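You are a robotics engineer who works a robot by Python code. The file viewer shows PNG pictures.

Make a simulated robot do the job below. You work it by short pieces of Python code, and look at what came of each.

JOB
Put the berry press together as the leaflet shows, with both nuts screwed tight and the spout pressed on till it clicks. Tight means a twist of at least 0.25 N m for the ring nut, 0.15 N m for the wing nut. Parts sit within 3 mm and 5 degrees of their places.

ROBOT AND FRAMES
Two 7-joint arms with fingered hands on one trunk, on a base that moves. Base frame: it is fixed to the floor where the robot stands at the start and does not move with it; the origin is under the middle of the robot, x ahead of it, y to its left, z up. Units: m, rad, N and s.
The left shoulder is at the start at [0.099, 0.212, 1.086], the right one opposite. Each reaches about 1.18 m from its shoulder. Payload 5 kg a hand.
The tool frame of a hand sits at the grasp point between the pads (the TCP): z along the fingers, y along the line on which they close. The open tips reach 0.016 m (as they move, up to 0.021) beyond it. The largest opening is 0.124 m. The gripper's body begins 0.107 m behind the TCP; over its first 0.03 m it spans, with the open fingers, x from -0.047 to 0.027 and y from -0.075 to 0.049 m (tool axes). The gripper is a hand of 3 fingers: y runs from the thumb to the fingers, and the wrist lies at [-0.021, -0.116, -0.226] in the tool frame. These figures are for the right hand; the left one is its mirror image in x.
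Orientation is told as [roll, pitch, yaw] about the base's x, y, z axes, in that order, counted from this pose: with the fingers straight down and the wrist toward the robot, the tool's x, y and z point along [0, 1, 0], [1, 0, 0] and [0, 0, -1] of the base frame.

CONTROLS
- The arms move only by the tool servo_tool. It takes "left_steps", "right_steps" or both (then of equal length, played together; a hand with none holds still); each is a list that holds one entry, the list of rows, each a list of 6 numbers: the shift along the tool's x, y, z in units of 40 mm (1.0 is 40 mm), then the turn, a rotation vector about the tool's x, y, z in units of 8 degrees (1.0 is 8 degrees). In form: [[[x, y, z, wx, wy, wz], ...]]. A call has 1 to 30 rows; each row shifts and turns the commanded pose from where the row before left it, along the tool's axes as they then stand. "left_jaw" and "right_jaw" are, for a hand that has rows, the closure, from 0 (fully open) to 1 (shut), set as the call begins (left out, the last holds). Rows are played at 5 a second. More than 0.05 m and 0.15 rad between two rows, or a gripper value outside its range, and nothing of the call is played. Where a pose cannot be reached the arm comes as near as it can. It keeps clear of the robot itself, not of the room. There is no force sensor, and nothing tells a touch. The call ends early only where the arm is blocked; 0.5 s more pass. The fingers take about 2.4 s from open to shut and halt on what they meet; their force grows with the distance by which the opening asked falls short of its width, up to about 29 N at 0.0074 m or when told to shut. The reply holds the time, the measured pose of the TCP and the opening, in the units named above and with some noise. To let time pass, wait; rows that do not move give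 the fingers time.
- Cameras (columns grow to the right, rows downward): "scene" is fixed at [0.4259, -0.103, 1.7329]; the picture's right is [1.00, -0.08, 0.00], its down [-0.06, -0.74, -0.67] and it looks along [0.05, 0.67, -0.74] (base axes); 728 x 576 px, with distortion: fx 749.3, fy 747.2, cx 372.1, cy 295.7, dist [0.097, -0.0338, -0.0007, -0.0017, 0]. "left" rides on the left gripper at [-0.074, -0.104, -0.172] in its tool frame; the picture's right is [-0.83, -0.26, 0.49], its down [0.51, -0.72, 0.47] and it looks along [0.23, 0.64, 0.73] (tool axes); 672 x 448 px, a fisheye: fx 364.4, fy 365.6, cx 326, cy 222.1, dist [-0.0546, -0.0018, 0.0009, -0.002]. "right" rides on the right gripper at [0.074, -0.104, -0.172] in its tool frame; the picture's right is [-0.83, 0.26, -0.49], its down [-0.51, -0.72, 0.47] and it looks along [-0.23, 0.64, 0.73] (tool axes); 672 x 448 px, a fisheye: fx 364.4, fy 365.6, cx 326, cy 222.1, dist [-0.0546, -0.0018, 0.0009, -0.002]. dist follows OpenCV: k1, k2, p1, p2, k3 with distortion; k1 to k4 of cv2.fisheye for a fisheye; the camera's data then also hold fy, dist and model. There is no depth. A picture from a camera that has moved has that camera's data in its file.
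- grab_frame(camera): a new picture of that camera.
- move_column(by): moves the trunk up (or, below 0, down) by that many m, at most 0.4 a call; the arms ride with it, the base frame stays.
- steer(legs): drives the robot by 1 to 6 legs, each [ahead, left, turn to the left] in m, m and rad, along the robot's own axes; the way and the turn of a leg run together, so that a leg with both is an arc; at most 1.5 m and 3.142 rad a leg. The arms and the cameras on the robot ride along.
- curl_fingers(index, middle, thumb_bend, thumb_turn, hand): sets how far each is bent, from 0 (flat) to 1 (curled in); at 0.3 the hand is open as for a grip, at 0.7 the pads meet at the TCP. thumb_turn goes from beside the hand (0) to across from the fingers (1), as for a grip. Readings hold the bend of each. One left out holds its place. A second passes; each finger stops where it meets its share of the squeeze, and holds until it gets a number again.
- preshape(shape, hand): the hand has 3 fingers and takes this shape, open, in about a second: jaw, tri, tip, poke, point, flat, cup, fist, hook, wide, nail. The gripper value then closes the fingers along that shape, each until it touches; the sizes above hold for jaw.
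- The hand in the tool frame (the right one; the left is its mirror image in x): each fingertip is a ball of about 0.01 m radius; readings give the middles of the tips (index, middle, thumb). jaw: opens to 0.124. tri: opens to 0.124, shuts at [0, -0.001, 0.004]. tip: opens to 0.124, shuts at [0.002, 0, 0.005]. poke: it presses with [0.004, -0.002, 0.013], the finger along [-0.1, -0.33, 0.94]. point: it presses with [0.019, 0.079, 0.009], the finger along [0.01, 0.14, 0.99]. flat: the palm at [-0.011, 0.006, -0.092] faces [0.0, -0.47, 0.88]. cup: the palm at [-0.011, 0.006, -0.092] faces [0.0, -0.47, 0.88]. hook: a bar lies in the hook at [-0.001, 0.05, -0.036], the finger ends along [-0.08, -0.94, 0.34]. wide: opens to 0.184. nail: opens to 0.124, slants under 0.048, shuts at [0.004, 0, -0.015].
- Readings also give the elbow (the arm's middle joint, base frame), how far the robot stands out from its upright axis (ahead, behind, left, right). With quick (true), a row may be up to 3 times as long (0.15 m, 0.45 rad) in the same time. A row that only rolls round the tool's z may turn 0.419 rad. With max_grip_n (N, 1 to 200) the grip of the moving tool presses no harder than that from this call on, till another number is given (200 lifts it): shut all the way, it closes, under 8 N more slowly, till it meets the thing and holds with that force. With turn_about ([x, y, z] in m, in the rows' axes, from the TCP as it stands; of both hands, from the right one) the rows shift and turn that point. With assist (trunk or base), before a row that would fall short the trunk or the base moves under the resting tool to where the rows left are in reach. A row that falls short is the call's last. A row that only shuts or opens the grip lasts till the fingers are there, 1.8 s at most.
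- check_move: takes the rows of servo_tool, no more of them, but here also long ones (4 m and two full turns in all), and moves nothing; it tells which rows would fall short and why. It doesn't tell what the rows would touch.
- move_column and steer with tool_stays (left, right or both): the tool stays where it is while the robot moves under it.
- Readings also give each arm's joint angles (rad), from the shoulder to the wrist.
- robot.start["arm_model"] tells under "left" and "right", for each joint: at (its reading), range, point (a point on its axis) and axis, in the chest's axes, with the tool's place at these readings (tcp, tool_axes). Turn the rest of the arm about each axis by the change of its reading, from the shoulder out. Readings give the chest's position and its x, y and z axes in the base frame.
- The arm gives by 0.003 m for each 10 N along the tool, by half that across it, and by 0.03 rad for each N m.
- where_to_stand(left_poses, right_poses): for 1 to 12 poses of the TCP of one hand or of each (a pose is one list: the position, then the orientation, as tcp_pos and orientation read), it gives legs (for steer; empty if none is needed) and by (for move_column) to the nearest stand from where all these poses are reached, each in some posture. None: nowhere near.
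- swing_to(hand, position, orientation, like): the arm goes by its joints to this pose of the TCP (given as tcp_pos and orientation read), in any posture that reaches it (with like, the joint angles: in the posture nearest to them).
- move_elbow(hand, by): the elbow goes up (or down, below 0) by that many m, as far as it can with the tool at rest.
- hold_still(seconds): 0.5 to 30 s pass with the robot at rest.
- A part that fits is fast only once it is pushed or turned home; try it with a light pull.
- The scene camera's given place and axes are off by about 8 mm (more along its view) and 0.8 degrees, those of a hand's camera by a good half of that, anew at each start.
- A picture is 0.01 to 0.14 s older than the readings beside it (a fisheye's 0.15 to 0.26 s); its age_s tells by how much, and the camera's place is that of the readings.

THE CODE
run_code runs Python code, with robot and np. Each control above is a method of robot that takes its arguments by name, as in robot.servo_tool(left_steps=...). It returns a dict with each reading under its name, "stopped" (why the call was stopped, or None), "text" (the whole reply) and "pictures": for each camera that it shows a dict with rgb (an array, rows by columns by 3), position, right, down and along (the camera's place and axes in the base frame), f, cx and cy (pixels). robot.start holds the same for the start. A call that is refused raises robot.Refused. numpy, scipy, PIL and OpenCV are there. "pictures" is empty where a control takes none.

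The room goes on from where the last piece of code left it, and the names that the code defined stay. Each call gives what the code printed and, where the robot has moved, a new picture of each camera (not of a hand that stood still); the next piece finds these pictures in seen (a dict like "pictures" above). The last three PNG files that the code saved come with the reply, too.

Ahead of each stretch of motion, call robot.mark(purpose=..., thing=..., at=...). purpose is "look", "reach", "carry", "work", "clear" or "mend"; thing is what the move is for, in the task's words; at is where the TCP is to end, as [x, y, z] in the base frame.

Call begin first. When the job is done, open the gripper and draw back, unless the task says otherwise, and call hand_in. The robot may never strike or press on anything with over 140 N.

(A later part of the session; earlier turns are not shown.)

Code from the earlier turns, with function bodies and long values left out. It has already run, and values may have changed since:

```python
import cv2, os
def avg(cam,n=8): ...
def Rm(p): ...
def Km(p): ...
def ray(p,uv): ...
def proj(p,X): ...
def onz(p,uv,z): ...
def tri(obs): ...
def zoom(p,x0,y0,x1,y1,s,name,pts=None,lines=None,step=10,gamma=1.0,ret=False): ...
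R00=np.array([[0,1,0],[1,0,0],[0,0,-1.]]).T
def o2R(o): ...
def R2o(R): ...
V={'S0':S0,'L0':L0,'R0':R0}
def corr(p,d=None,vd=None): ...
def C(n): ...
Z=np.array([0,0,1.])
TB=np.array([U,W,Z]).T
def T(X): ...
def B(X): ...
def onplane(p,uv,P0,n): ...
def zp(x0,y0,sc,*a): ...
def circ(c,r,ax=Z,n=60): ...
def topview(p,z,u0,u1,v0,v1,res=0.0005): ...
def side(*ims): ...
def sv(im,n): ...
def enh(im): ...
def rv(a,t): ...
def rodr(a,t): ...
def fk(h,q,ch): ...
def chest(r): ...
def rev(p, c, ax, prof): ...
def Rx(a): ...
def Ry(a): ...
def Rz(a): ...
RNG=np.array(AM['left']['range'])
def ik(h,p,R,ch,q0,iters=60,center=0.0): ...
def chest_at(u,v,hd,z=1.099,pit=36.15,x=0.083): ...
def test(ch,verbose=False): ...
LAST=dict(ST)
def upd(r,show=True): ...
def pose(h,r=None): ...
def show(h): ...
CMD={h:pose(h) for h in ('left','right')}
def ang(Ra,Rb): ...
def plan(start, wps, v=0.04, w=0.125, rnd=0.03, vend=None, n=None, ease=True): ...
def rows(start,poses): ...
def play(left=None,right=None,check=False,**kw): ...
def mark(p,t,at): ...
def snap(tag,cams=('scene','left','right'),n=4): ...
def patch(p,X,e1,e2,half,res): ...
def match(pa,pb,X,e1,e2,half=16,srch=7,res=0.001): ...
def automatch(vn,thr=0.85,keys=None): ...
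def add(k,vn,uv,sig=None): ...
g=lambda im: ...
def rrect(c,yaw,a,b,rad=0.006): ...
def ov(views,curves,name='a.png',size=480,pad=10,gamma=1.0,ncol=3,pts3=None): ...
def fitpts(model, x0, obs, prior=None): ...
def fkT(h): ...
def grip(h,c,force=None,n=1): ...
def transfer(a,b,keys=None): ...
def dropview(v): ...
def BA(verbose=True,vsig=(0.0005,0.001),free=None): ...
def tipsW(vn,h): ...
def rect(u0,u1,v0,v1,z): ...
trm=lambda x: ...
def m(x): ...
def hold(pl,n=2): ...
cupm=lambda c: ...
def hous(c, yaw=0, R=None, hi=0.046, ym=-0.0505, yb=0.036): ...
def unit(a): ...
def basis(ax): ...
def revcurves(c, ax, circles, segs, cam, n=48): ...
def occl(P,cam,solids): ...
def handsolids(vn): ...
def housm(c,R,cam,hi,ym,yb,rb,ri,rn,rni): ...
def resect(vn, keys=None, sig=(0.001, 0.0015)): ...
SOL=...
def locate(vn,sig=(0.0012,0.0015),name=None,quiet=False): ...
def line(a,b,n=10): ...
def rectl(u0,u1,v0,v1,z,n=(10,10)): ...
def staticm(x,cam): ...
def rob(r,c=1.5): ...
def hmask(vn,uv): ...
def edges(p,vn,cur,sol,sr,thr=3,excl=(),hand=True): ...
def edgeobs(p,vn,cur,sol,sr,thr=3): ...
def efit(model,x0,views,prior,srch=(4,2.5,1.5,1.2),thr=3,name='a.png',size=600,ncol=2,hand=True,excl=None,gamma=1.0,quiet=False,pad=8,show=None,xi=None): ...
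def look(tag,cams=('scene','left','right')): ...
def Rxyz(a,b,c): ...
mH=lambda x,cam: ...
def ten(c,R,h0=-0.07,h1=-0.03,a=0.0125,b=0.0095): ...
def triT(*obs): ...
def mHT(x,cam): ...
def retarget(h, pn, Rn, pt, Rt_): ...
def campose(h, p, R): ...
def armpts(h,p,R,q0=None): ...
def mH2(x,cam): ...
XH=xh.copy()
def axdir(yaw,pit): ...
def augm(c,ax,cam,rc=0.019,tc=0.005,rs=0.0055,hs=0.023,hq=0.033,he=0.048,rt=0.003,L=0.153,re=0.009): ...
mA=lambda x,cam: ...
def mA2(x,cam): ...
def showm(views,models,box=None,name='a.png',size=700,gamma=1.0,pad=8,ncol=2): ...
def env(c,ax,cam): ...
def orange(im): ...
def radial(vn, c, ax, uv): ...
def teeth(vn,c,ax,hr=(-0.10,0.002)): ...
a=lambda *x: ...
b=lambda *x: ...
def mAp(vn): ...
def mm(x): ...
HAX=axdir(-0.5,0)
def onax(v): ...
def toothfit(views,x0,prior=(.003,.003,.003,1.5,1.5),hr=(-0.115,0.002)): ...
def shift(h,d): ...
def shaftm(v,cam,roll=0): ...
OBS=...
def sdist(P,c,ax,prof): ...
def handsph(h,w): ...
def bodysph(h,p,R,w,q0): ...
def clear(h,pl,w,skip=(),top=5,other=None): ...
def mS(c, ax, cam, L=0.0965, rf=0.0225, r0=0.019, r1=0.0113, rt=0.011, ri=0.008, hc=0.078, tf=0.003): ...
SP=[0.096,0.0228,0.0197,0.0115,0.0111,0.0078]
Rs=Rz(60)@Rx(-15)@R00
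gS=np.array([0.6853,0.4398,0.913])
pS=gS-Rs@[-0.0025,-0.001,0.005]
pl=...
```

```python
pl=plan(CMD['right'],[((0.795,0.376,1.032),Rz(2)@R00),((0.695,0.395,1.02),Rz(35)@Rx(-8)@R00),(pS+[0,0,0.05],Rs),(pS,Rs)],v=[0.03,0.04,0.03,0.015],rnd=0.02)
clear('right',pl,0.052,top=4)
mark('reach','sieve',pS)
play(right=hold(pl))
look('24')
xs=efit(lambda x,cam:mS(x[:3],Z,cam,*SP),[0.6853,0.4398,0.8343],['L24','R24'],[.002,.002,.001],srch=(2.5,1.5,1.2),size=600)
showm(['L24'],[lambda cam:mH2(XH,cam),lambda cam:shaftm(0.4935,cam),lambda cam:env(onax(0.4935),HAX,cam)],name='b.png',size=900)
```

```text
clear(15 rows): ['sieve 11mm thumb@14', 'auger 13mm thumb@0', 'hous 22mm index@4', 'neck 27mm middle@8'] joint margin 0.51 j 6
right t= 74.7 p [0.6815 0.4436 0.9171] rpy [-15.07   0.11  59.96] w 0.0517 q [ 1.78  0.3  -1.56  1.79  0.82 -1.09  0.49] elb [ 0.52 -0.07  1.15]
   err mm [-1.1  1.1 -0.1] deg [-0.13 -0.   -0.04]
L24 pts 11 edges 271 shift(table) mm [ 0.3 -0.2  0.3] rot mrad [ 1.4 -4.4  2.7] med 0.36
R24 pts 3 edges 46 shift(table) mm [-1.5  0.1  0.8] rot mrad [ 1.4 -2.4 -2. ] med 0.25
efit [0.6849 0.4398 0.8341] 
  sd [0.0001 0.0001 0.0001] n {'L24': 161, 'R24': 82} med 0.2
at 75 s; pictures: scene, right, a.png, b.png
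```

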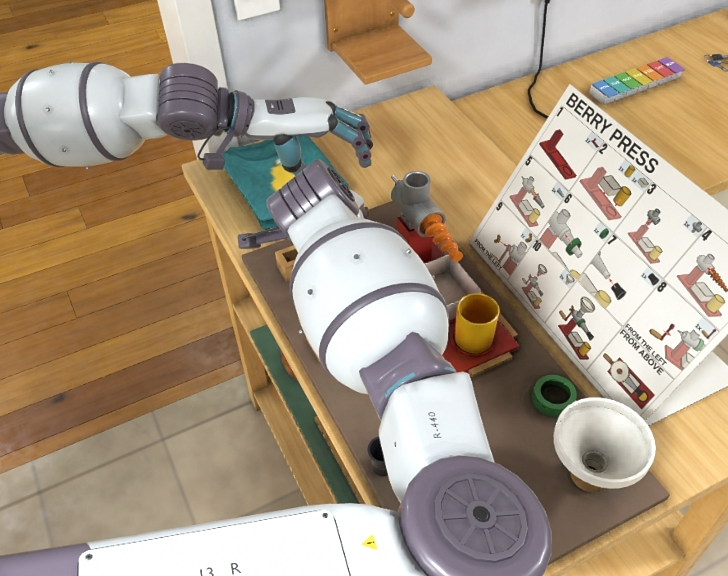

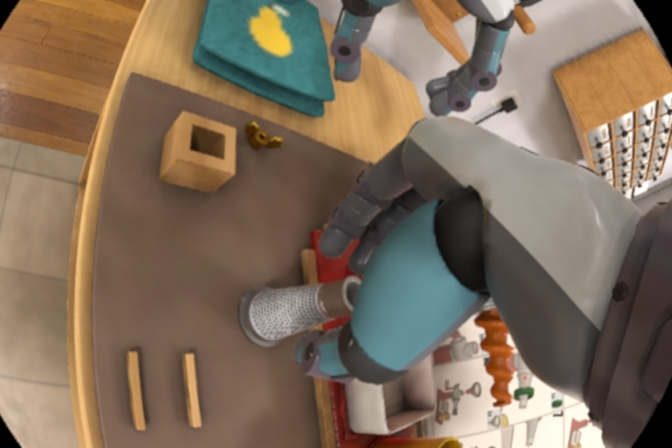

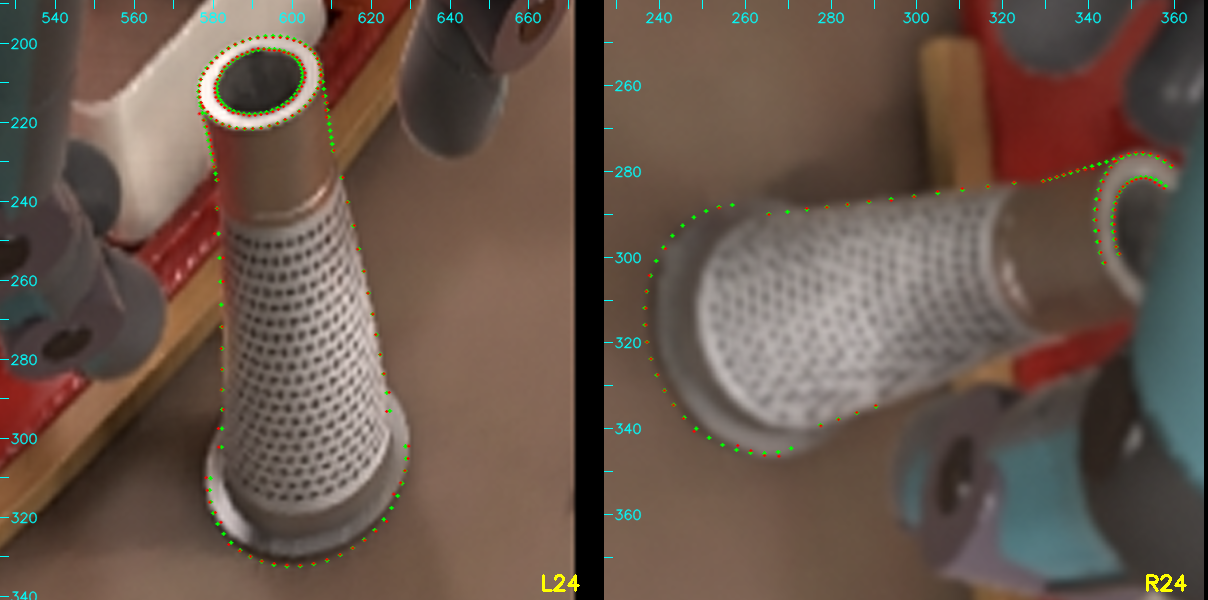

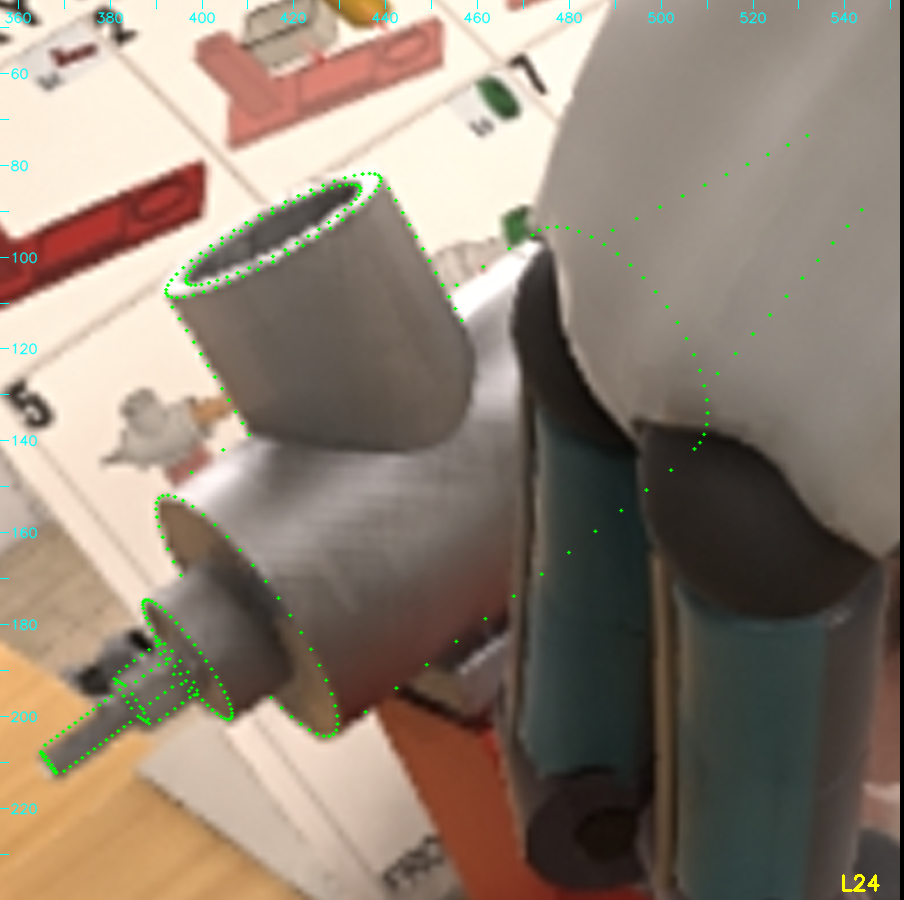

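```python
grip('right',1.0,22)
look('25',('left','right'))
def tilt(a,b): return Rx(a)@Ry(b)@Z
xs=efit(lambda x,cam:mS(x[:3],tilt(x[3],x[4]),cam,*SP),[0.6853,0.4398,0.8343,0,0],['L25','R25'],[.003,.003,.001,3,3],srch=(4,2.5,1.5,1.2),size=600)
HELD={'left':[],'right':[]}
_handsph=handsph
def handsph(h,w):
    n,P,r=_handsph(h,w)
    for c,rr_ in HELD[h]: n=n+['held']; P=np.vstack([P,c]); r=np.r_[r,rr_]
    return n,P,r
def inhand(h,c,ax): p,R=CMD[h]; return R.T@(np.array(c)-p),R.T@unit(ax)
def align(a,b):
    a=unit(a);b=unit(b); v=np.cross(a,b); s_=np.linalg.norm(v)
    return np.eye(3) if s_<1e-9 else rodr(v/s_,np.arctan2(s_,a@b))
def placeax(ih,Rn,c,ax):
    R=align(Rn@ih[1],ax)@Rn; return (np.array(c)-R@ih[0],R)
ihS=inhand('right',xs[:3],tilt(xs[3],xs[4])); print(ihS)
HELD['right']=[(ihS[0]+ihS[1]*hh,r) for hh,r in [(0.005,0.023),(0.025,0.018),(0.05,0.015),(0.08,0.012)]]
SOL.pop('sieve')
tS=placeax(ihS,Rx(75)@R00,onax(0.332),-HAX)
p0=CMD['right'][0]
pl=plan(CMD['right'],[(p0+[0,-0.002,0.04],Rs),((0.70,0.31,1.03),Rz(30)@Rx(28)@R00),(tS[0]+[-0.02,-0.01,0.02],Rz(6)@Rx(66)@R00),tS],v=[0.015,0.04,0.04,0.02],rnd=0.025)
clear('right',pl,0.02,top=7); play(right=pl,check=True); armpts('right',*tS)
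```

```text
right t= 76.8 p [0.6815 0.4435 0.9172] rpy [-15.07   0.11  59.96] w 0.0123 q [ 1.78  0.3  -1.56  1.79  0.82 -1.09  0.49] elb [ 0.52 -0.07  1.15]
   err mm [-1.1  1.   0. ] deg [-0.13 -0.   -0.04]
   tips [[0.0094, 0.0112, 0.0038], [-0.0162, 0.0182, 0.0049], [0.0, -0.0154, 0.0033]] bend [0.7, 0.65, 0.66, 1.0] fk err [-2.1  2.5  0.2]
L25 pts 11 edges 274 shift(table) mm [0.1 0.  0.4] rot mrad [ 1.5 -4.4  2.4] med 0.35
R25 pts 4 edges 50 shift(table) mm [-1.8  0.4  1. ] rot mrad [ 1.5 -0.4 -1.5] med 0.16
efit [ 0.6859  0.4391  0.8343 -0.1527 -0.2897] 
  sd [0.0003 0.0002 0.0002 0.1904 0.2548] n {'L25': 77, 'R25': 46} med 0.19
(array([ 0.01701535, -0.0012639 ,  0.08122486]), array([-0.25329837, -0.00021995, -0.96738818]))
clear(19 rows): ['table -9mm held@0', 'auger -7mm held@18', 'plate 22mm held@0', 'cup 31mm held@18', 'neck 32mm middle@3', 'hous 36mm middle@4', 'hopper 45mm palm@18'] joint margin 0.66 j 4
every row is in reach
right fingertips at the last pose, as now bent (base frame): [[0.64, 0.55, 0.984], [0.649, 0.548, 0.96], [0.617, 0.536, 0.976]]
right q [ 1.26  0.75 -1.06  1.7   1.47 -0.24  0.98] err 0.0 elbow [ 0.35 -0.27  1.02] ball [ 0.56 -0.08  1.02] wrist [0.68 0.03 1.01]
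at 77 s; pictures: scene, right, a.png
```

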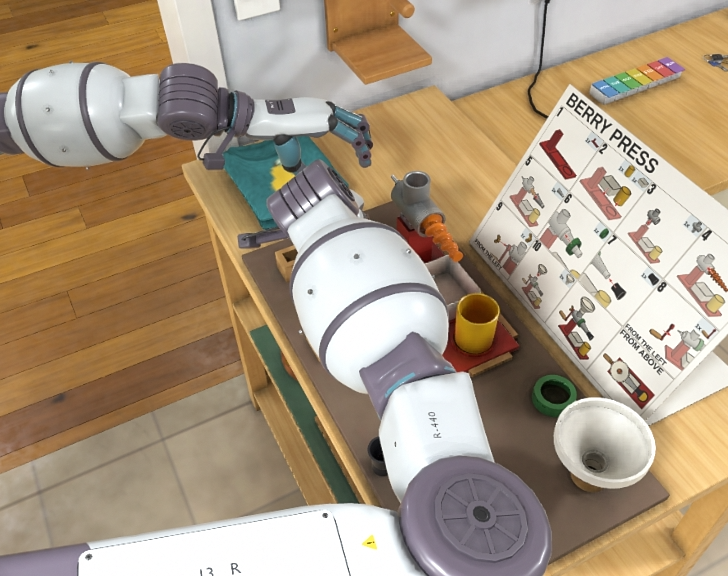

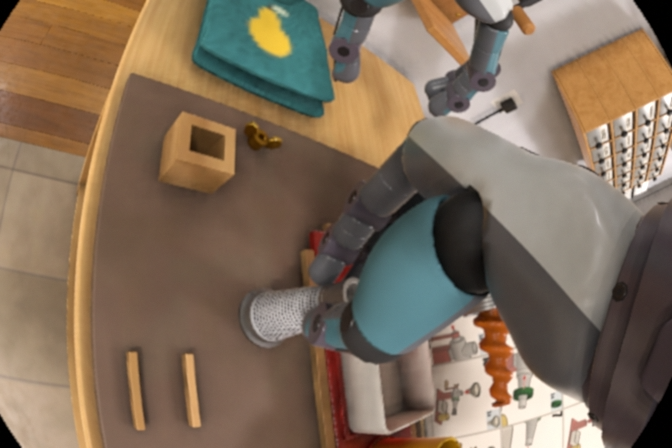

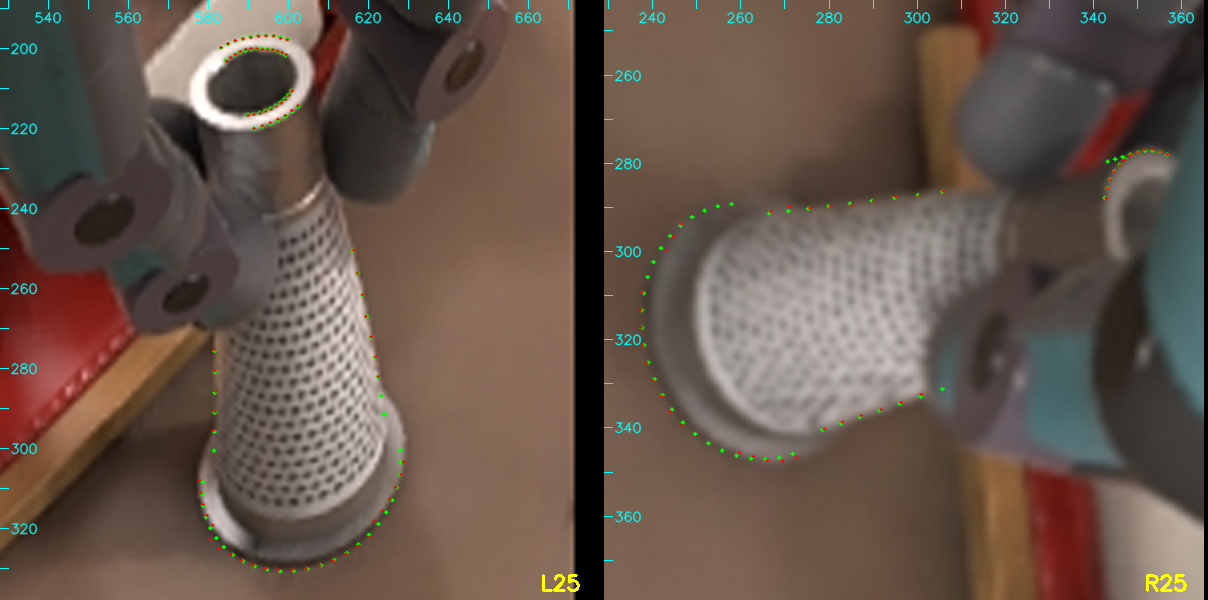

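```python
mark('carry','sieve',tS[0])
play(right=hold(pl))
look('26'); print(LAST['right_fingertips'])
def hax(yaw,pit): return -axdir(yaw,pit)
mSh=lambda x,cam:(lambda cs:(cs[0],cs[1]+[SOL['auger'],SOL['hous']]))(mS(x[:3],hax(x[3],x[4]),cam,*SP))
xs=efit(mSh,[*onax(0.332),-0.5,0],['L26','R26','S26'],[.004,.003,.005,3,3],srch=(6,4,2.5,1.5,1.2),size=480,ncol=3)
```

```text
right t= 81.3 p [0.7938 0.2493 0.9757] rpy [75.11  0.06 -0.43] w 0.0089 q [ 1.23  0.74 -1.02  1.7   1.46 -0.28  0.97] elb [ 0.34 -0.27  1.01]
   err mm [-0.3  0.2 -0.2] deg [-0.21  0.06  0.06]
L26 pts 18 edges 323 shift(table) mm [ 1.3 -0.3  0. ] rot mrad [ 2.7 -4.2  1.9] med 0.4
R26 pts 19 edges 246 shift(table) mm [-0.3 -0.8  0.1] rot mrad [-1.7  0.5  0.9] med 0.46
[[0.0085, 0.0041, 0.0018], [-0.0162, 0.0182, 0.0049], [0.0017, -0.0128, 0.0035]]
efit [ 0.7956  0.3315  0.9705 -0.0456 -0.4824] 
  sd [0.0004 0.0007 0.0005 0.9874 0.7051] n {'L26': 25, 'R26': 14, 'S26': 39} med 0.25
at 81 s; pictures: scene, right, a.png
```

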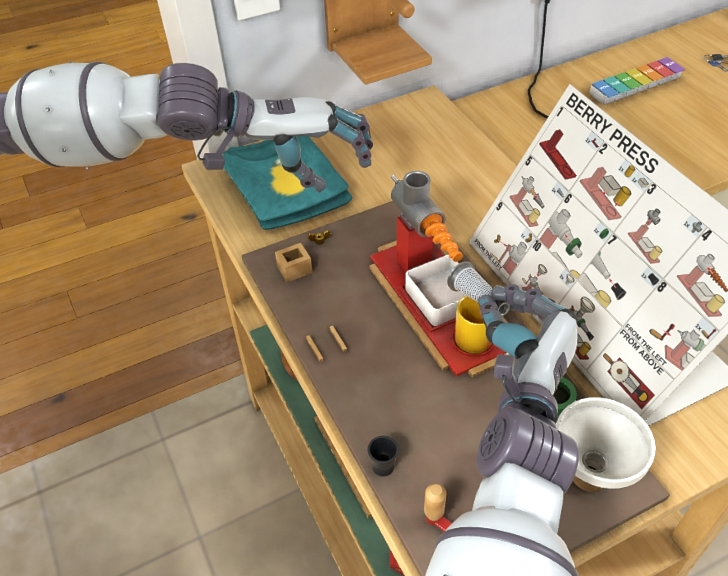

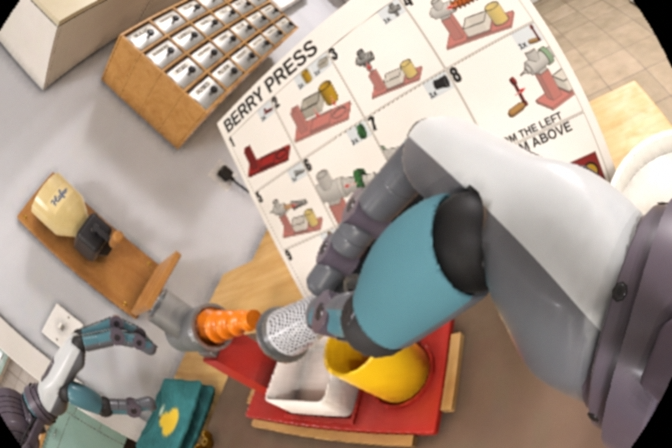

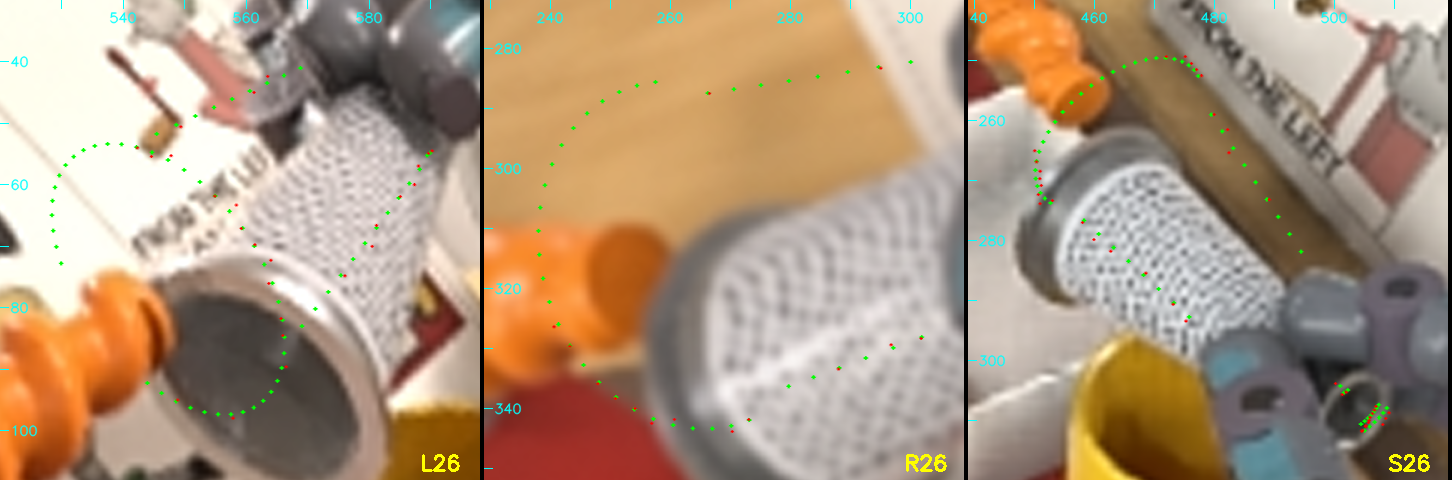

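```python
X1=triT(('L26',(561.5,93)),('R26',(273,334)),('S26',(461.5,275)))
X2=triT(('S26',(503.7,308.5)),('L26',(590,43)))
ax=unit(X2-X1); print(ax)
xs=efit(mSh,[*X1,np.degrees(np.arctan2(ax[0],-ax[1])),-np.degrees(np.arcsin(ax[2]))],['L26','R26','S26'],[.004,.003,.005,5,5],srch=(5,4,2.5,1.5,1.2),size=480,ncol=3,hand=True)
sv(side(zoom(V['S26'],430,240,560,370,5.5,0,ret=True),zoom(V['R26'],240,230,400,390,4.4,0,ret=True)),'b.png')
print(inhand('right',xs[:3],hax(xs[3],xs[4])))
```

```text
[0.7875 0.329  0.9535] [array([-0.7, -2.1]), array([ 5.3, -0.4]), array([-2.3, -1.3])]
[0.7957 0.2345 0.9699] [array([-0.3,  0.5]), array([-0.7, -0.3])]
[ 0.08579567 -0.98154762  0.17088994]
efit [  0.7873   0.3259   0.952    4.6813 -13.3867] 
  sd [0.0002 0.0003 0.0002 0.5162 0.4622] n {'L26': 50, 'R26': 30, 'S26': 56} med 0.3
(array([-0.0037128 , -0.00756685,  0.08025789]), array([-0.02144406,  0.08764658, -0.99592079]))
at 81 s; pictures: a.png, b.png
```

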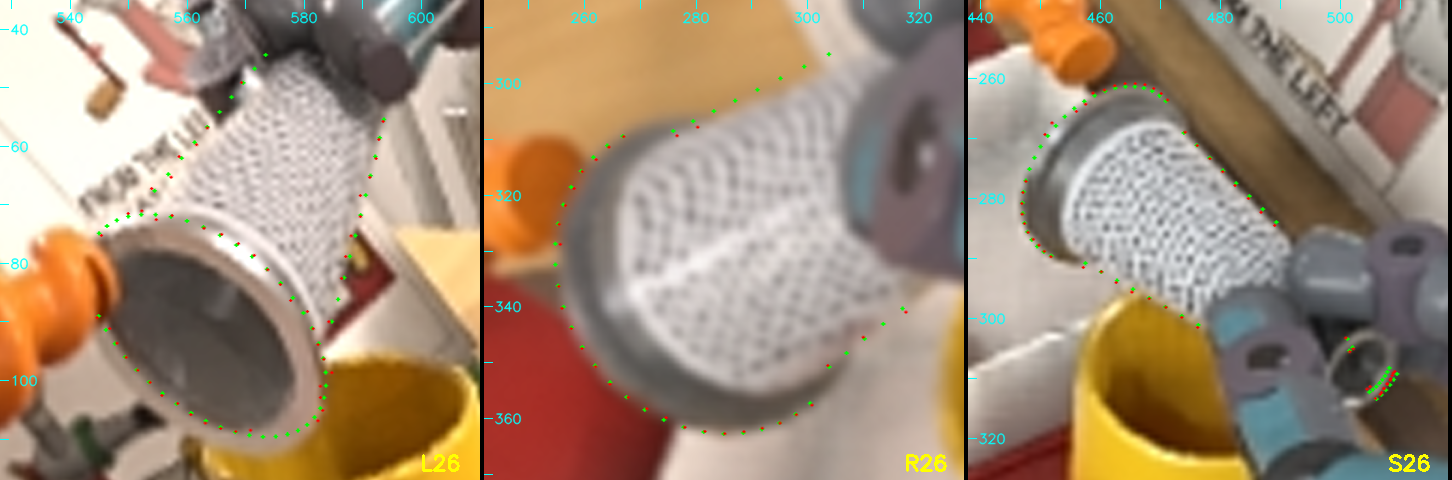

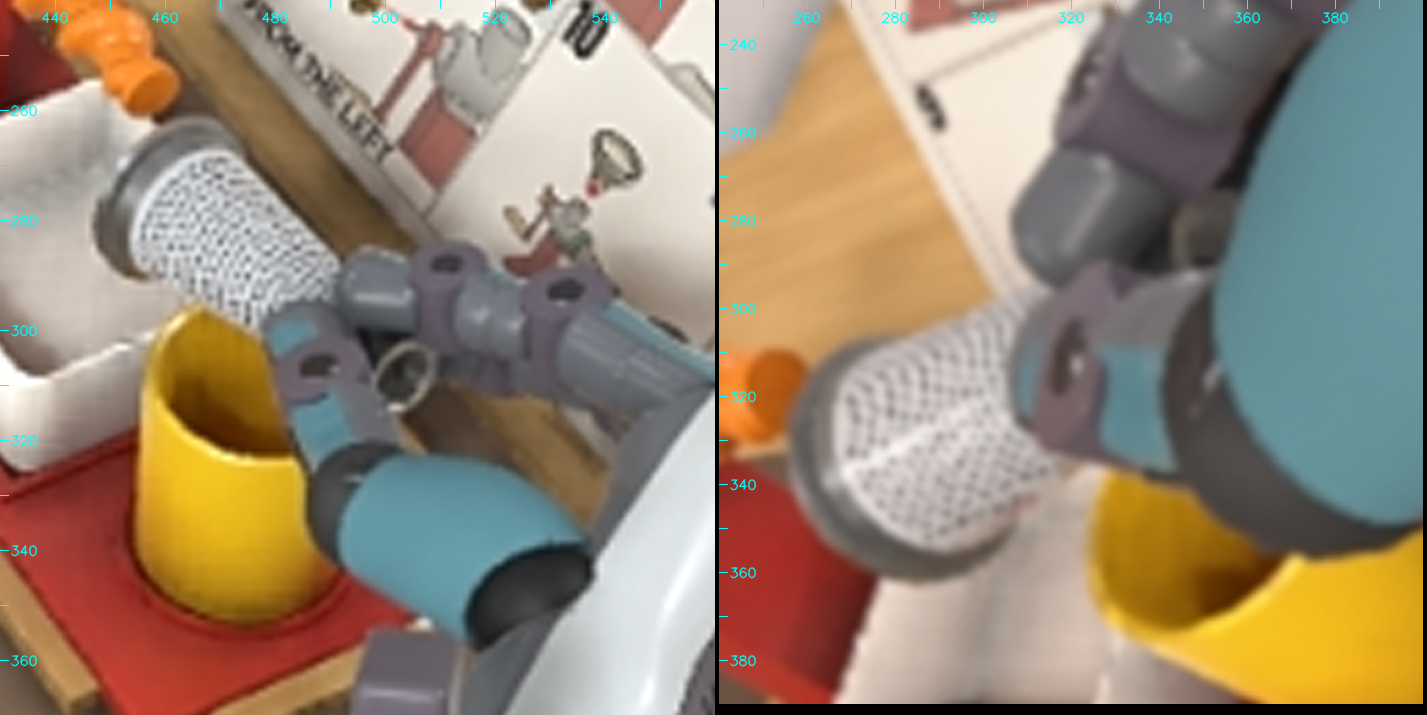

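```python
snap('27',('right',))
print('change',np.abs(V['R27']['rgb'][300:365,255:320].astype(int)-V['R26']['rgb'][300:365,255:320]).mean(), cv2.phaseCorrelate(g(V['R27']['rgb'][300:365,255:320]),g(V['R26']['rgb'][300:365,255:320])))
ihS=inhand('right',xs[:3],hax(xs[3],xs[4]))
HELD['right']=[(ihS[0]+ihS[1]*hh,r) for hh,r in [(0.02,0.022),(0.05,0.015),(0.08,0.012)]]
for phi in (0,12,25):
    Rn=Ry(phi)@CMD['right'][1]
    pl=plan(CMD['right'],[placeax(ihS,Rn,onax(v),-HAX) for v in (0.332,0.418)],v=0.015,rnd=0.003)
    print(phi); clear('right',pl,0.012,skip=('auger','hous'),top=5)
```

```text
change 2.091597633136095 ((-0.013547569372413193, -0.006809408499613312), 0.9978436493763218)
0
clear(10 rows): ['knob -11mm neck@9', 'cup 20mm held@0', 'table 26mm ball@9', 'neck 27mm held@9', 'hopper 29mm palm@2'] joint margin 0.82 j 4
12
clear(10 rows): ['knob 7mm ball@9', 'cup 18mm middle@9', 'neck 27mm held@9', 'hopper 29mm palm@2', 'col 35mm held@9'] joint margin 0.79 j 4
25
clear(12 rows): ['cup 6mm middle@10', 'knob 24mm ball@11', 'neck 27mm held@11', 'hopper 30mm palm@3', 'col 35mm held@11'] joint margin 0.77 j 4
at 81 s; pictures: none, as the robot has not moved
```

```python
mark('carry','sieve',CMD['right'][0])
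r=upd(robot.move_elbow(hand='right',by=0.18)); show('right'); print(LAST['right_fingertips'])
snap('27',('right',))
print('change',cv2.phaseCorrelate(g(V['R27']['rgb'][300:365,255:320]),g(V['R26']['rgb'][300:365,255:320])))
for phi in (0,10):
    Rn=Ry(phi)@CMD['right'][1]
    pl=plan(CMD['right'],[placeax(ihS,Rn,onax(v),-HAX) for v in (0.332,0.418)],v=0.015,rnd=0.003)
    print(phi); clear('right',pl,0.012,skip=('auger','hous'),top=5)
```

```text
right t= 82.7 p [0.794  0.2498 0.9762] rpy [75.29 -0.06 -0.37] w 0.0084 q [ 1.54  0.81 -1.47  1.7   1.46 -0.01  1.18] elb [ 0.38 -0.29  1.11]
[[0.0074, 0.0034, 0.0015], [-0.0162, 0.0182, 0.0049], [0.0017, -0.0128, 0.0035]]
change ((-0.2999713073506527, -0.013796947752801714), 0.649242071825781)
0
clear(10 rows): ['knob 4mm wrist@5', 'cup 20mm held@0', 'neck 27mm held@9', 'hopper 29mm palm@2', 'col 35mm held@9'] joint margin 0.81 j 4
10
clear(10 rows): ['knob 7mm ball@9', 'cup 19mm middle@9', 'neck 27mm held@9', 'hopper 29mm palm@2', 'col 35mm held@9'] joint margin 0.79 j 4
at 83 s; pictures: scene
```

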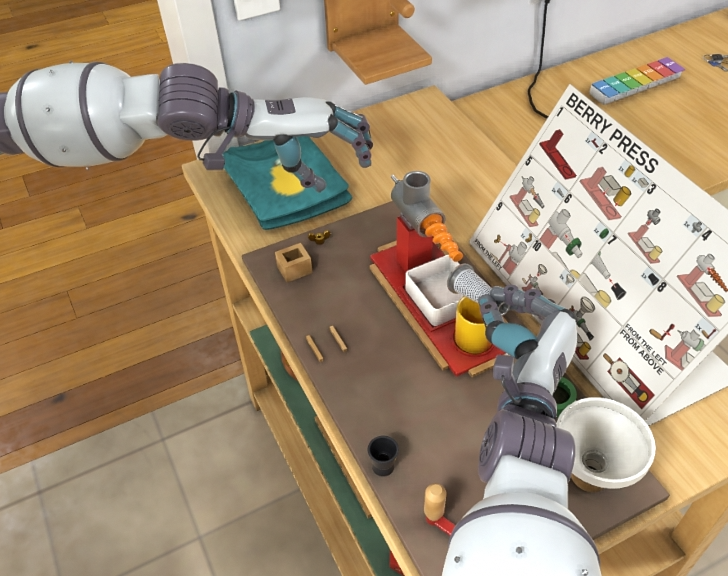

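```python
look('27')
xs=efit(mSh,xs,['L27','R27','S27'],[.004,.003,.005,5,5],srch=(4,2.5,1.5,1.2),size=480,ncol=3,hand=True)
ihS=inhand('right',xs[:3],hax(xs[3],xs[4])); print(ihS)
Rn=Ry(18)@CMD['right'][1]
t1=placeax(ihS,Rn,onax(0.331),hax(0,-3)); t2=placeax(ihS,Rn,onax(0.395),hax(0,-2)); t3=placeax(ihS,Rn,onax(0.418),hax(0,0))
pl=plan(CMD['right'],[t1,t2,t3],v=0.014,w=0.1,rnd=0.004)
clear('right',pl,0.012,skip=('auger','hous'),top=5)
q=None
for t in pl[::2]: q=armpts('right',*t,q)
play(right=pl,check=True)
```

```text
L27 pts 18 edges 325 shift(table) mm [ 1.2 -0.1 -0. ] rot mrad [ 2.7 -4.6  1.9] med 0.37
R27 pts 19 edges 247 shift(table) mm [ 0.6 -1.1  0.1] rot mrad [-0.8  0.4 -0.1] med 0.46
efit [  0.7879   0.3249   0.9481   5.1441 -15.3785] 
  sd [0.0002 0.0003 0.0002 0.5727 0.4825] n {'L27': 55, 'R27': 33, 'S27': 52} med 0.36
(array([-0.00773809, -0.00696922,  0.08034708]), array([ 0.01349293,  0.09462263, -0.99542177]))
clear(12 rows): ['cup 12mm middle@11', 'knob 17mm ball@11', 'neck 27mm held@11', 'hopper 34mm palm@3', 'col 37mm held@11'] joint margin 0.76 j 4
right q [ 1.44  0.8  -1.33  1.71  1.37 -0.09  1.25] err 0.0 elbow [ 0.37 -0.29  1.08] ball [ 0.56 -0.09  1.04] wrist [0.67 0.03 1.01]
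right q [ 1.27  0.76 -1.09  1.73  1.18 -0.24  1.51] err 0.0 elbow [ 0.35 -0.27  1.03] ball [ 0.55 -0.08  1.02] wrist [0.67 0.03 1.01]
right q [ 1.18  0.71 -0.97  1.75  1.06 -0.33  1.7 ] err 0.0 elbow [ 0.33 -0.26  0.99] ball [ 0.54 -0.06  1.01] wrist [0.66 0.05 1.01]
right q [ 1.16  0.65 -0.94  1.75  0.98 -0.36  1.75] err 0.0 elbow [ 0.34 -0.23  0.98] ball [ 0.54 -0.04  1.  ] wrist [0.66 0.07 1.01]
right q [ 1.14  0.6  -0.92  1.74  0.91 -0.39  1.78] err 0.0 elbow [ 0.35 -0.21  0.96] ball [ 0.55 -0.01  0.99] wrist [0.66 0.1  1.01]
right q [ 1.12  0.55 -0.91  1.72  0.88 -0.38  1.8 ] err 0.0 elbow [ 0.35 -0.19  0.95] ball [0.55 0.01 0.98] wrist [0.66 0.12 1.  ]
every row is in reach
right fingertips at the last pose, as now bent (base frame): [[0.604, 0.625, 0.985], [0.609, 0.63, 0.958], [0.587, 0.621, 0.984]]
at 83 s; pictures: scene, a.png
```

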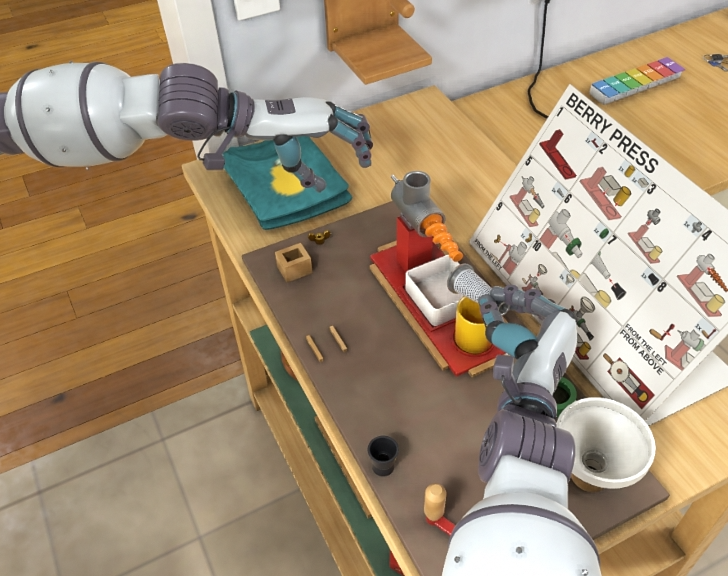

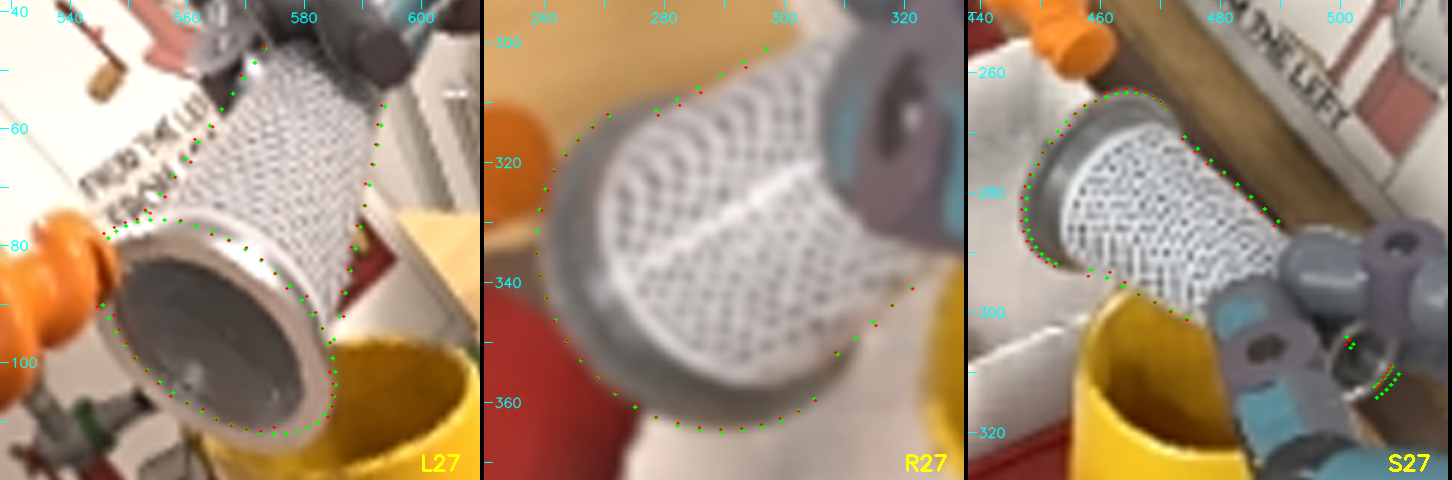

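```python
t1=placeax(ihS,Rn,onax(0.331)+[0,0,0.003],hax(0,-2)); t2=placeax(ihS,Rn,onax(0.392)+[0,0,0.003],hax(0,-0.5))
pl=plan(CMD['right'],[t1,t2],v=0.016,w=0.13,rnd=0.004); print(len(pl))
mark('carry','sieve',t2[0])
play(right=hold(pl,1))
look('28'); print(LAST['right_fingertips'])
xs=efit(mSh,[*onax(0.392),0,-2],['L28','R28','S28'],[.004,.003,.005,3,4],srch=(5,4,2.5,1.5,1.2),size=480,ncol=3,hand=True)
```

```text
9
right t= 85.2 p [0.7944 0.3119 0.9827] rpy [88.41 18.56 -6.16] w 0.0093 q [ 1.13  0.59 -0.91  1.74  0.91 -0.38  1.79] elb [ 0.34 -0.21  0.95]
   err mm [-1.2  0.6  0.7] deg [-0.01 -0.06 -0.25]
L28 pts 20 edges 330 shift(table) mm [ 0.8 -0.5  0.2] rot mrad [ 2.2 -4.4  2.4] med 0.42
R28 pts 18 edges 222 shift(table) mm [-0.9  0.2 -0.1] rot mrad [-0.5  3.1  1.8] med 0.35
[[0.009, 0.0034, 0.0029], [-0.0158, 0.0178, 0.0053], [0.0, -0.0125, 0.003]]
efit [ 0.7946  0.3969  0.9743 -0.3481  2.4209] 
  sd [0.0002 0.0003 0.0002 0.4512 0.2819] n {'L28': 66, 'R28': 29, 'S28': 43} med 0.24
at 85 s; pictures: scene, right, a.png
```

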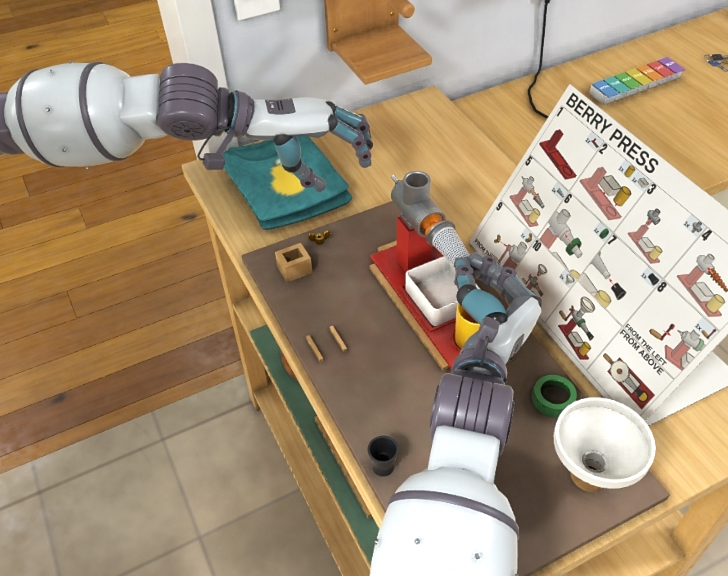

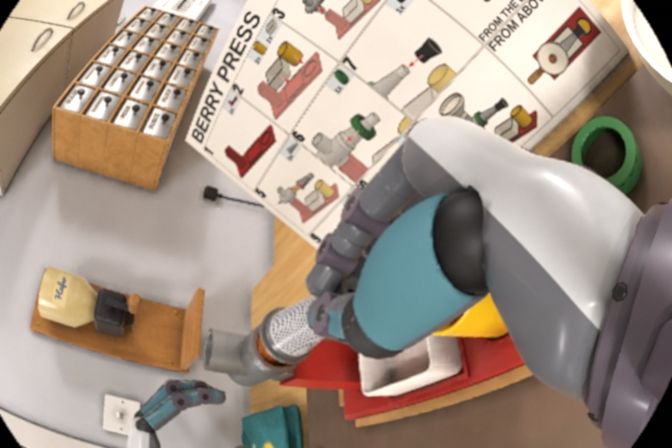

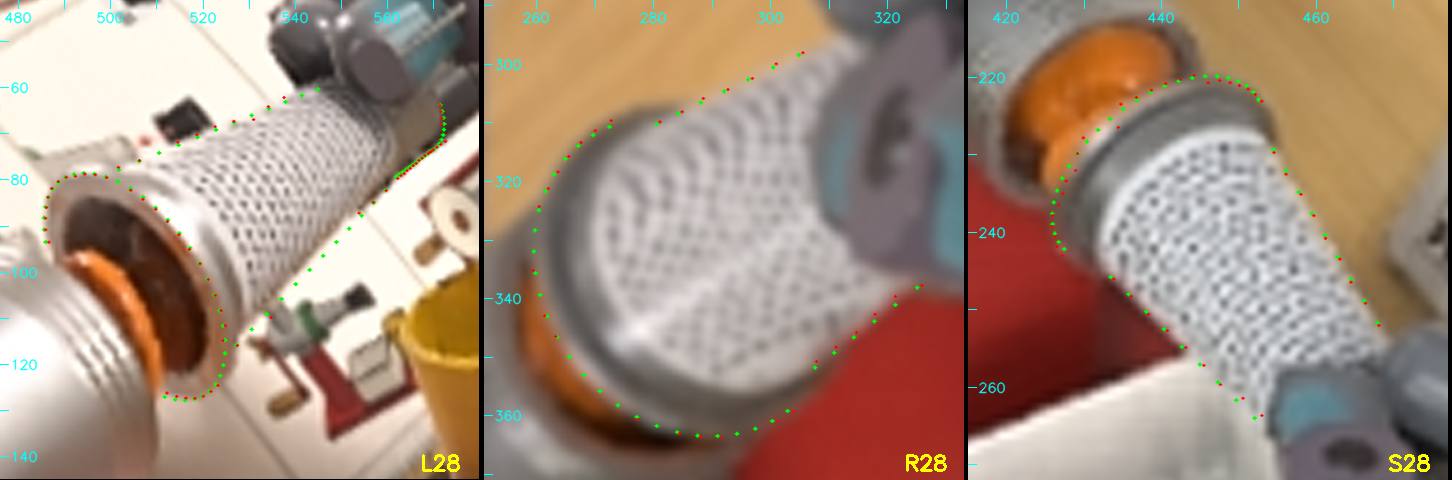

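```python
xs=efit(mSh,[*onax(0.3945)+[0,0,0.0025],0,0],['L28','R28','S28'],[.004,.003,.005,1,1],srch=(1.5,1.2),name=None)
t1=shift('right',(-0.0002,0.004,-0.0025)); t2=(t1[0]+HAX*(0.4185-xs[1]-0.004),t1[1])
pl=plan(CMD['right'],[t1,t2],v=0.005,rnd=0.002); clear('right',pl,0.012,skip=('auger','hous'),top=3)
play(right=hold(pl))
look('29'); print(LAST['right_fingertips'])
xs=efit(mSh,[*onax(0.4185),-0.5,0],['L29','R29','S29'],[.004,.003,.005,2,2],srch=(2.5,1.5,1.2),size=480,ncol=3,hand=True)
zoom(V['L29'],440,50,580,170,8,'b.png')
```

```text
efit [0.7935 0.3951 0.9751 0.5419 1.2782] 
  sd [0.0002 0.0003 0.0002 0.4504 0.3156] n {'L28': 67, 'R28': 36, 'S28': 47} med 0.29
clear(7 rows): ['cup 14mm middle@4', 'knob 19mm ball@6', 'neck 30mm held@6'] joint margin 0.78 j 4
right t= 87.1 p [0.7939 0.3362 0.9806] rpy [88.41 18.56 -6.16] w 0.0094 q [ 1.13  0.55 -0.91  1.73  0.84 -0.39  1.83] elb [ 0.35 -0.19  0.95]
   err mm [-1.7  1.5  1.1] deg [-0.01 -0.06 -0.25]
L29 pts 17 edges 318 shift(table) mm [ 1.1 -0.4 -0.1] rot mrad [ 2.5 -4.3  1.8] med 0.37
R29 pts 16 edges 219 shift(table) mm [-0.5  0.9  0.6] rot mrad [-1.3  5.3  2.1] med 0.39
[[0.008, 0.0047, 0.0031], [-0.0164, 0.0179, 0.0047], [-0.0002, -0.0129, 0.0025]]
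efit [0.7933 0.4203 0.9716 0.478  1.3562] 
  sd [0.0003 0.0003 0.0003 0.4527 0.3265] n {'L29': 42, 'R29': 30, 'S29': 42} med 0.23
at 87 s; pictures: scene, right, a.png, b.png
```

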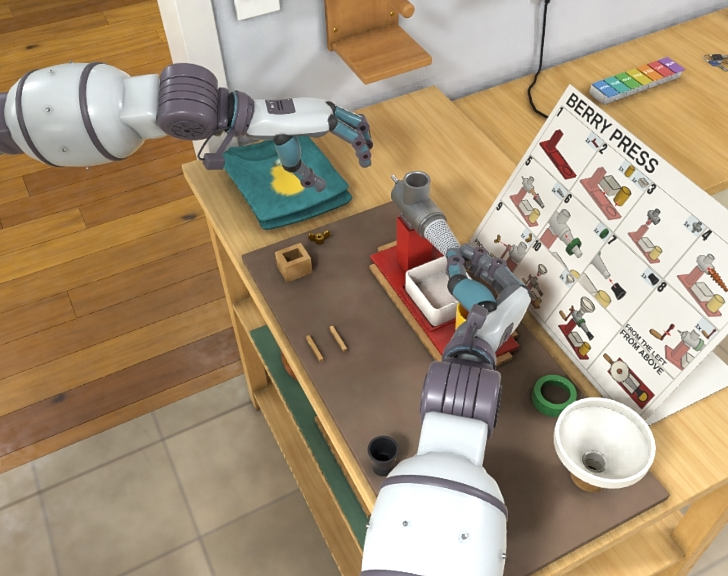

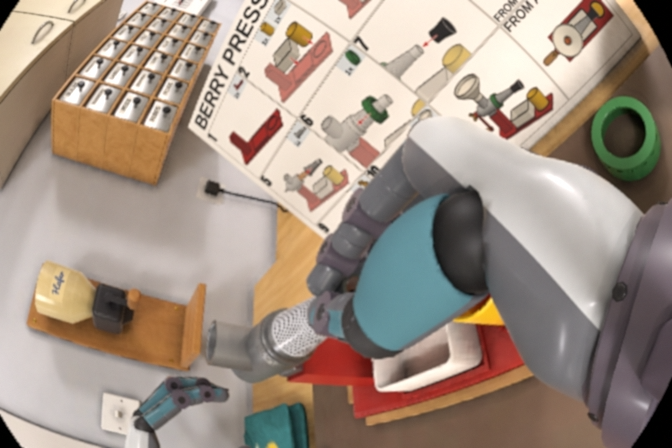

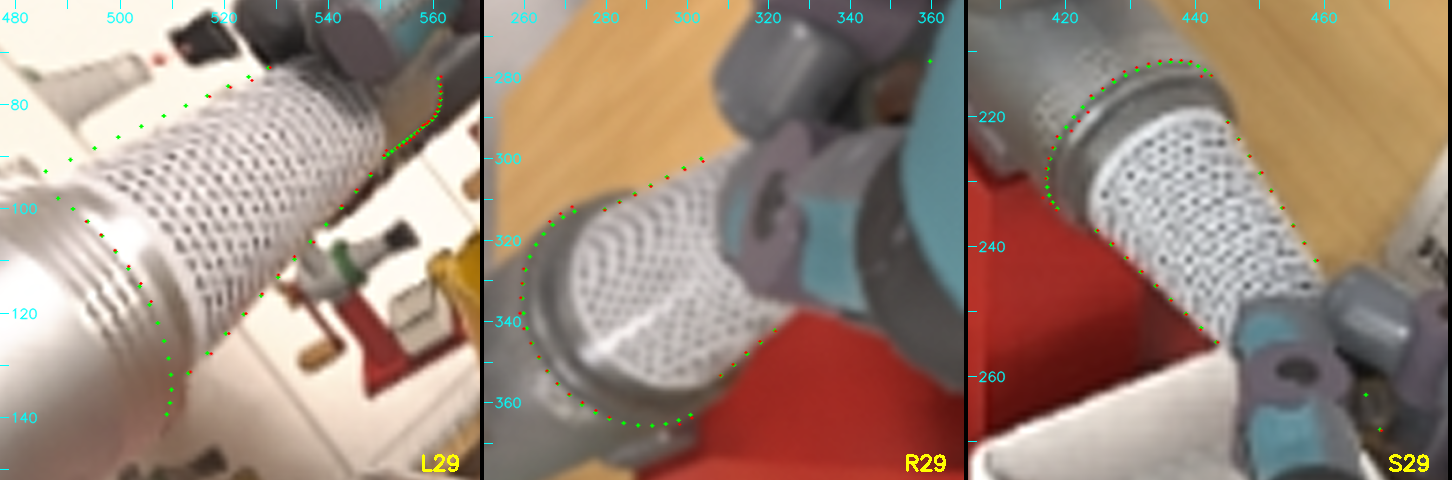

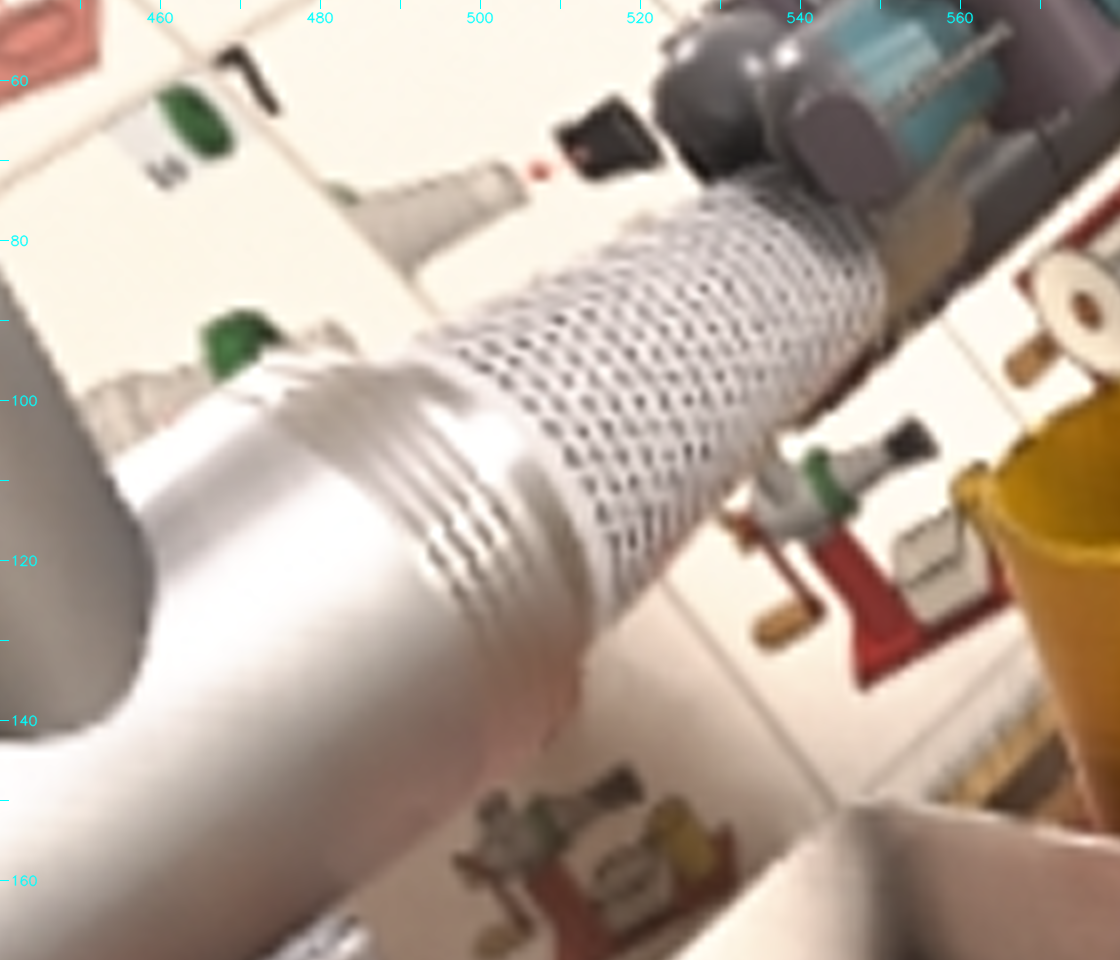

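```python
mark('work','sieve',CMD['right'][0])
play(right=hold(plan(CMD['right'],[shift('right',(0.0007,0.0017,0.0))],v=0.002),1))
look('30',('left',))
mark('clear','sieve',CMD['right'][0])
play(right=[shift('right',(0,-0.001,0))]*5,right_jaw=0.6)
look('31'); print(LAST['right_fingertips'])
xs=efit(mSh,[*onax(0.419),-0.5,0],['L31','R31','S31'],[.002,.002,.002,2,2],srch=(2.5,1.5,1.2),size=480,ncol=3,hand=True)
sv(side(zoom(V['L30'],440,50,580,170,5,0,ret=True),zoom(V['L31'],440,50,580,170,5,0,ret=True)),'b.png')
```

```text
right t= 87.7 p [0.7944 0.337  0.9795] rpy [88.41 18.56 -6.16] w 0.0093 q [ 1.13  0.55 -0.91  1.73  0.84 -0.39  1.83] elb [ 0.35 -0.19  0.95]
   err mm [-1.9  0.6 -0. ] deg [-0.01 -0.06 -0.25]
L30 pts 17 edges 321 shift(table) mm [ 1.  -0.3 -0.3] rot mrad [ 2.5 -4.5  1.8] med 0.36
right t= 89.2 p [0.7944 0.337  0.9797] rpy [88.41 18.62 -6.16] w 0.049 q [ 1.13  0.55 -0.91  1.73  0.84 -0.39  1.83] elb [ 0.35 -0.19  0.95]
   err mm [-1.9  1.6  0.2] deg [-0.   -0.   -0.25]
L31 pts 19 edges 321 shift(table) mm [ 1.2 -0.3 -0.3] rot mrad [ 2.6 -4.2  1.7] med 0.36
R31 pts 16 edges 203 shift(table) mm [0.3 0.1 1. ] rot mrad [-0.2  3.5  0.5] med 0.36
[[0.0087, 0.0335, 0.0049], [-0.0157, 0.0378, 0.0046], [-0.0016, -0.0351, 0.0032]]
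efit [ 0.7934  0.4213  0.9709 -0.1987  0.734 ] 
  sd [0.0004 0.0004 0.0005 0.3559 0.3922] n {'L31': 54, 'R31': 63, 'S31': 104} med 0.26
at 89 s; pictures: scene, right, a.png, b.png
```

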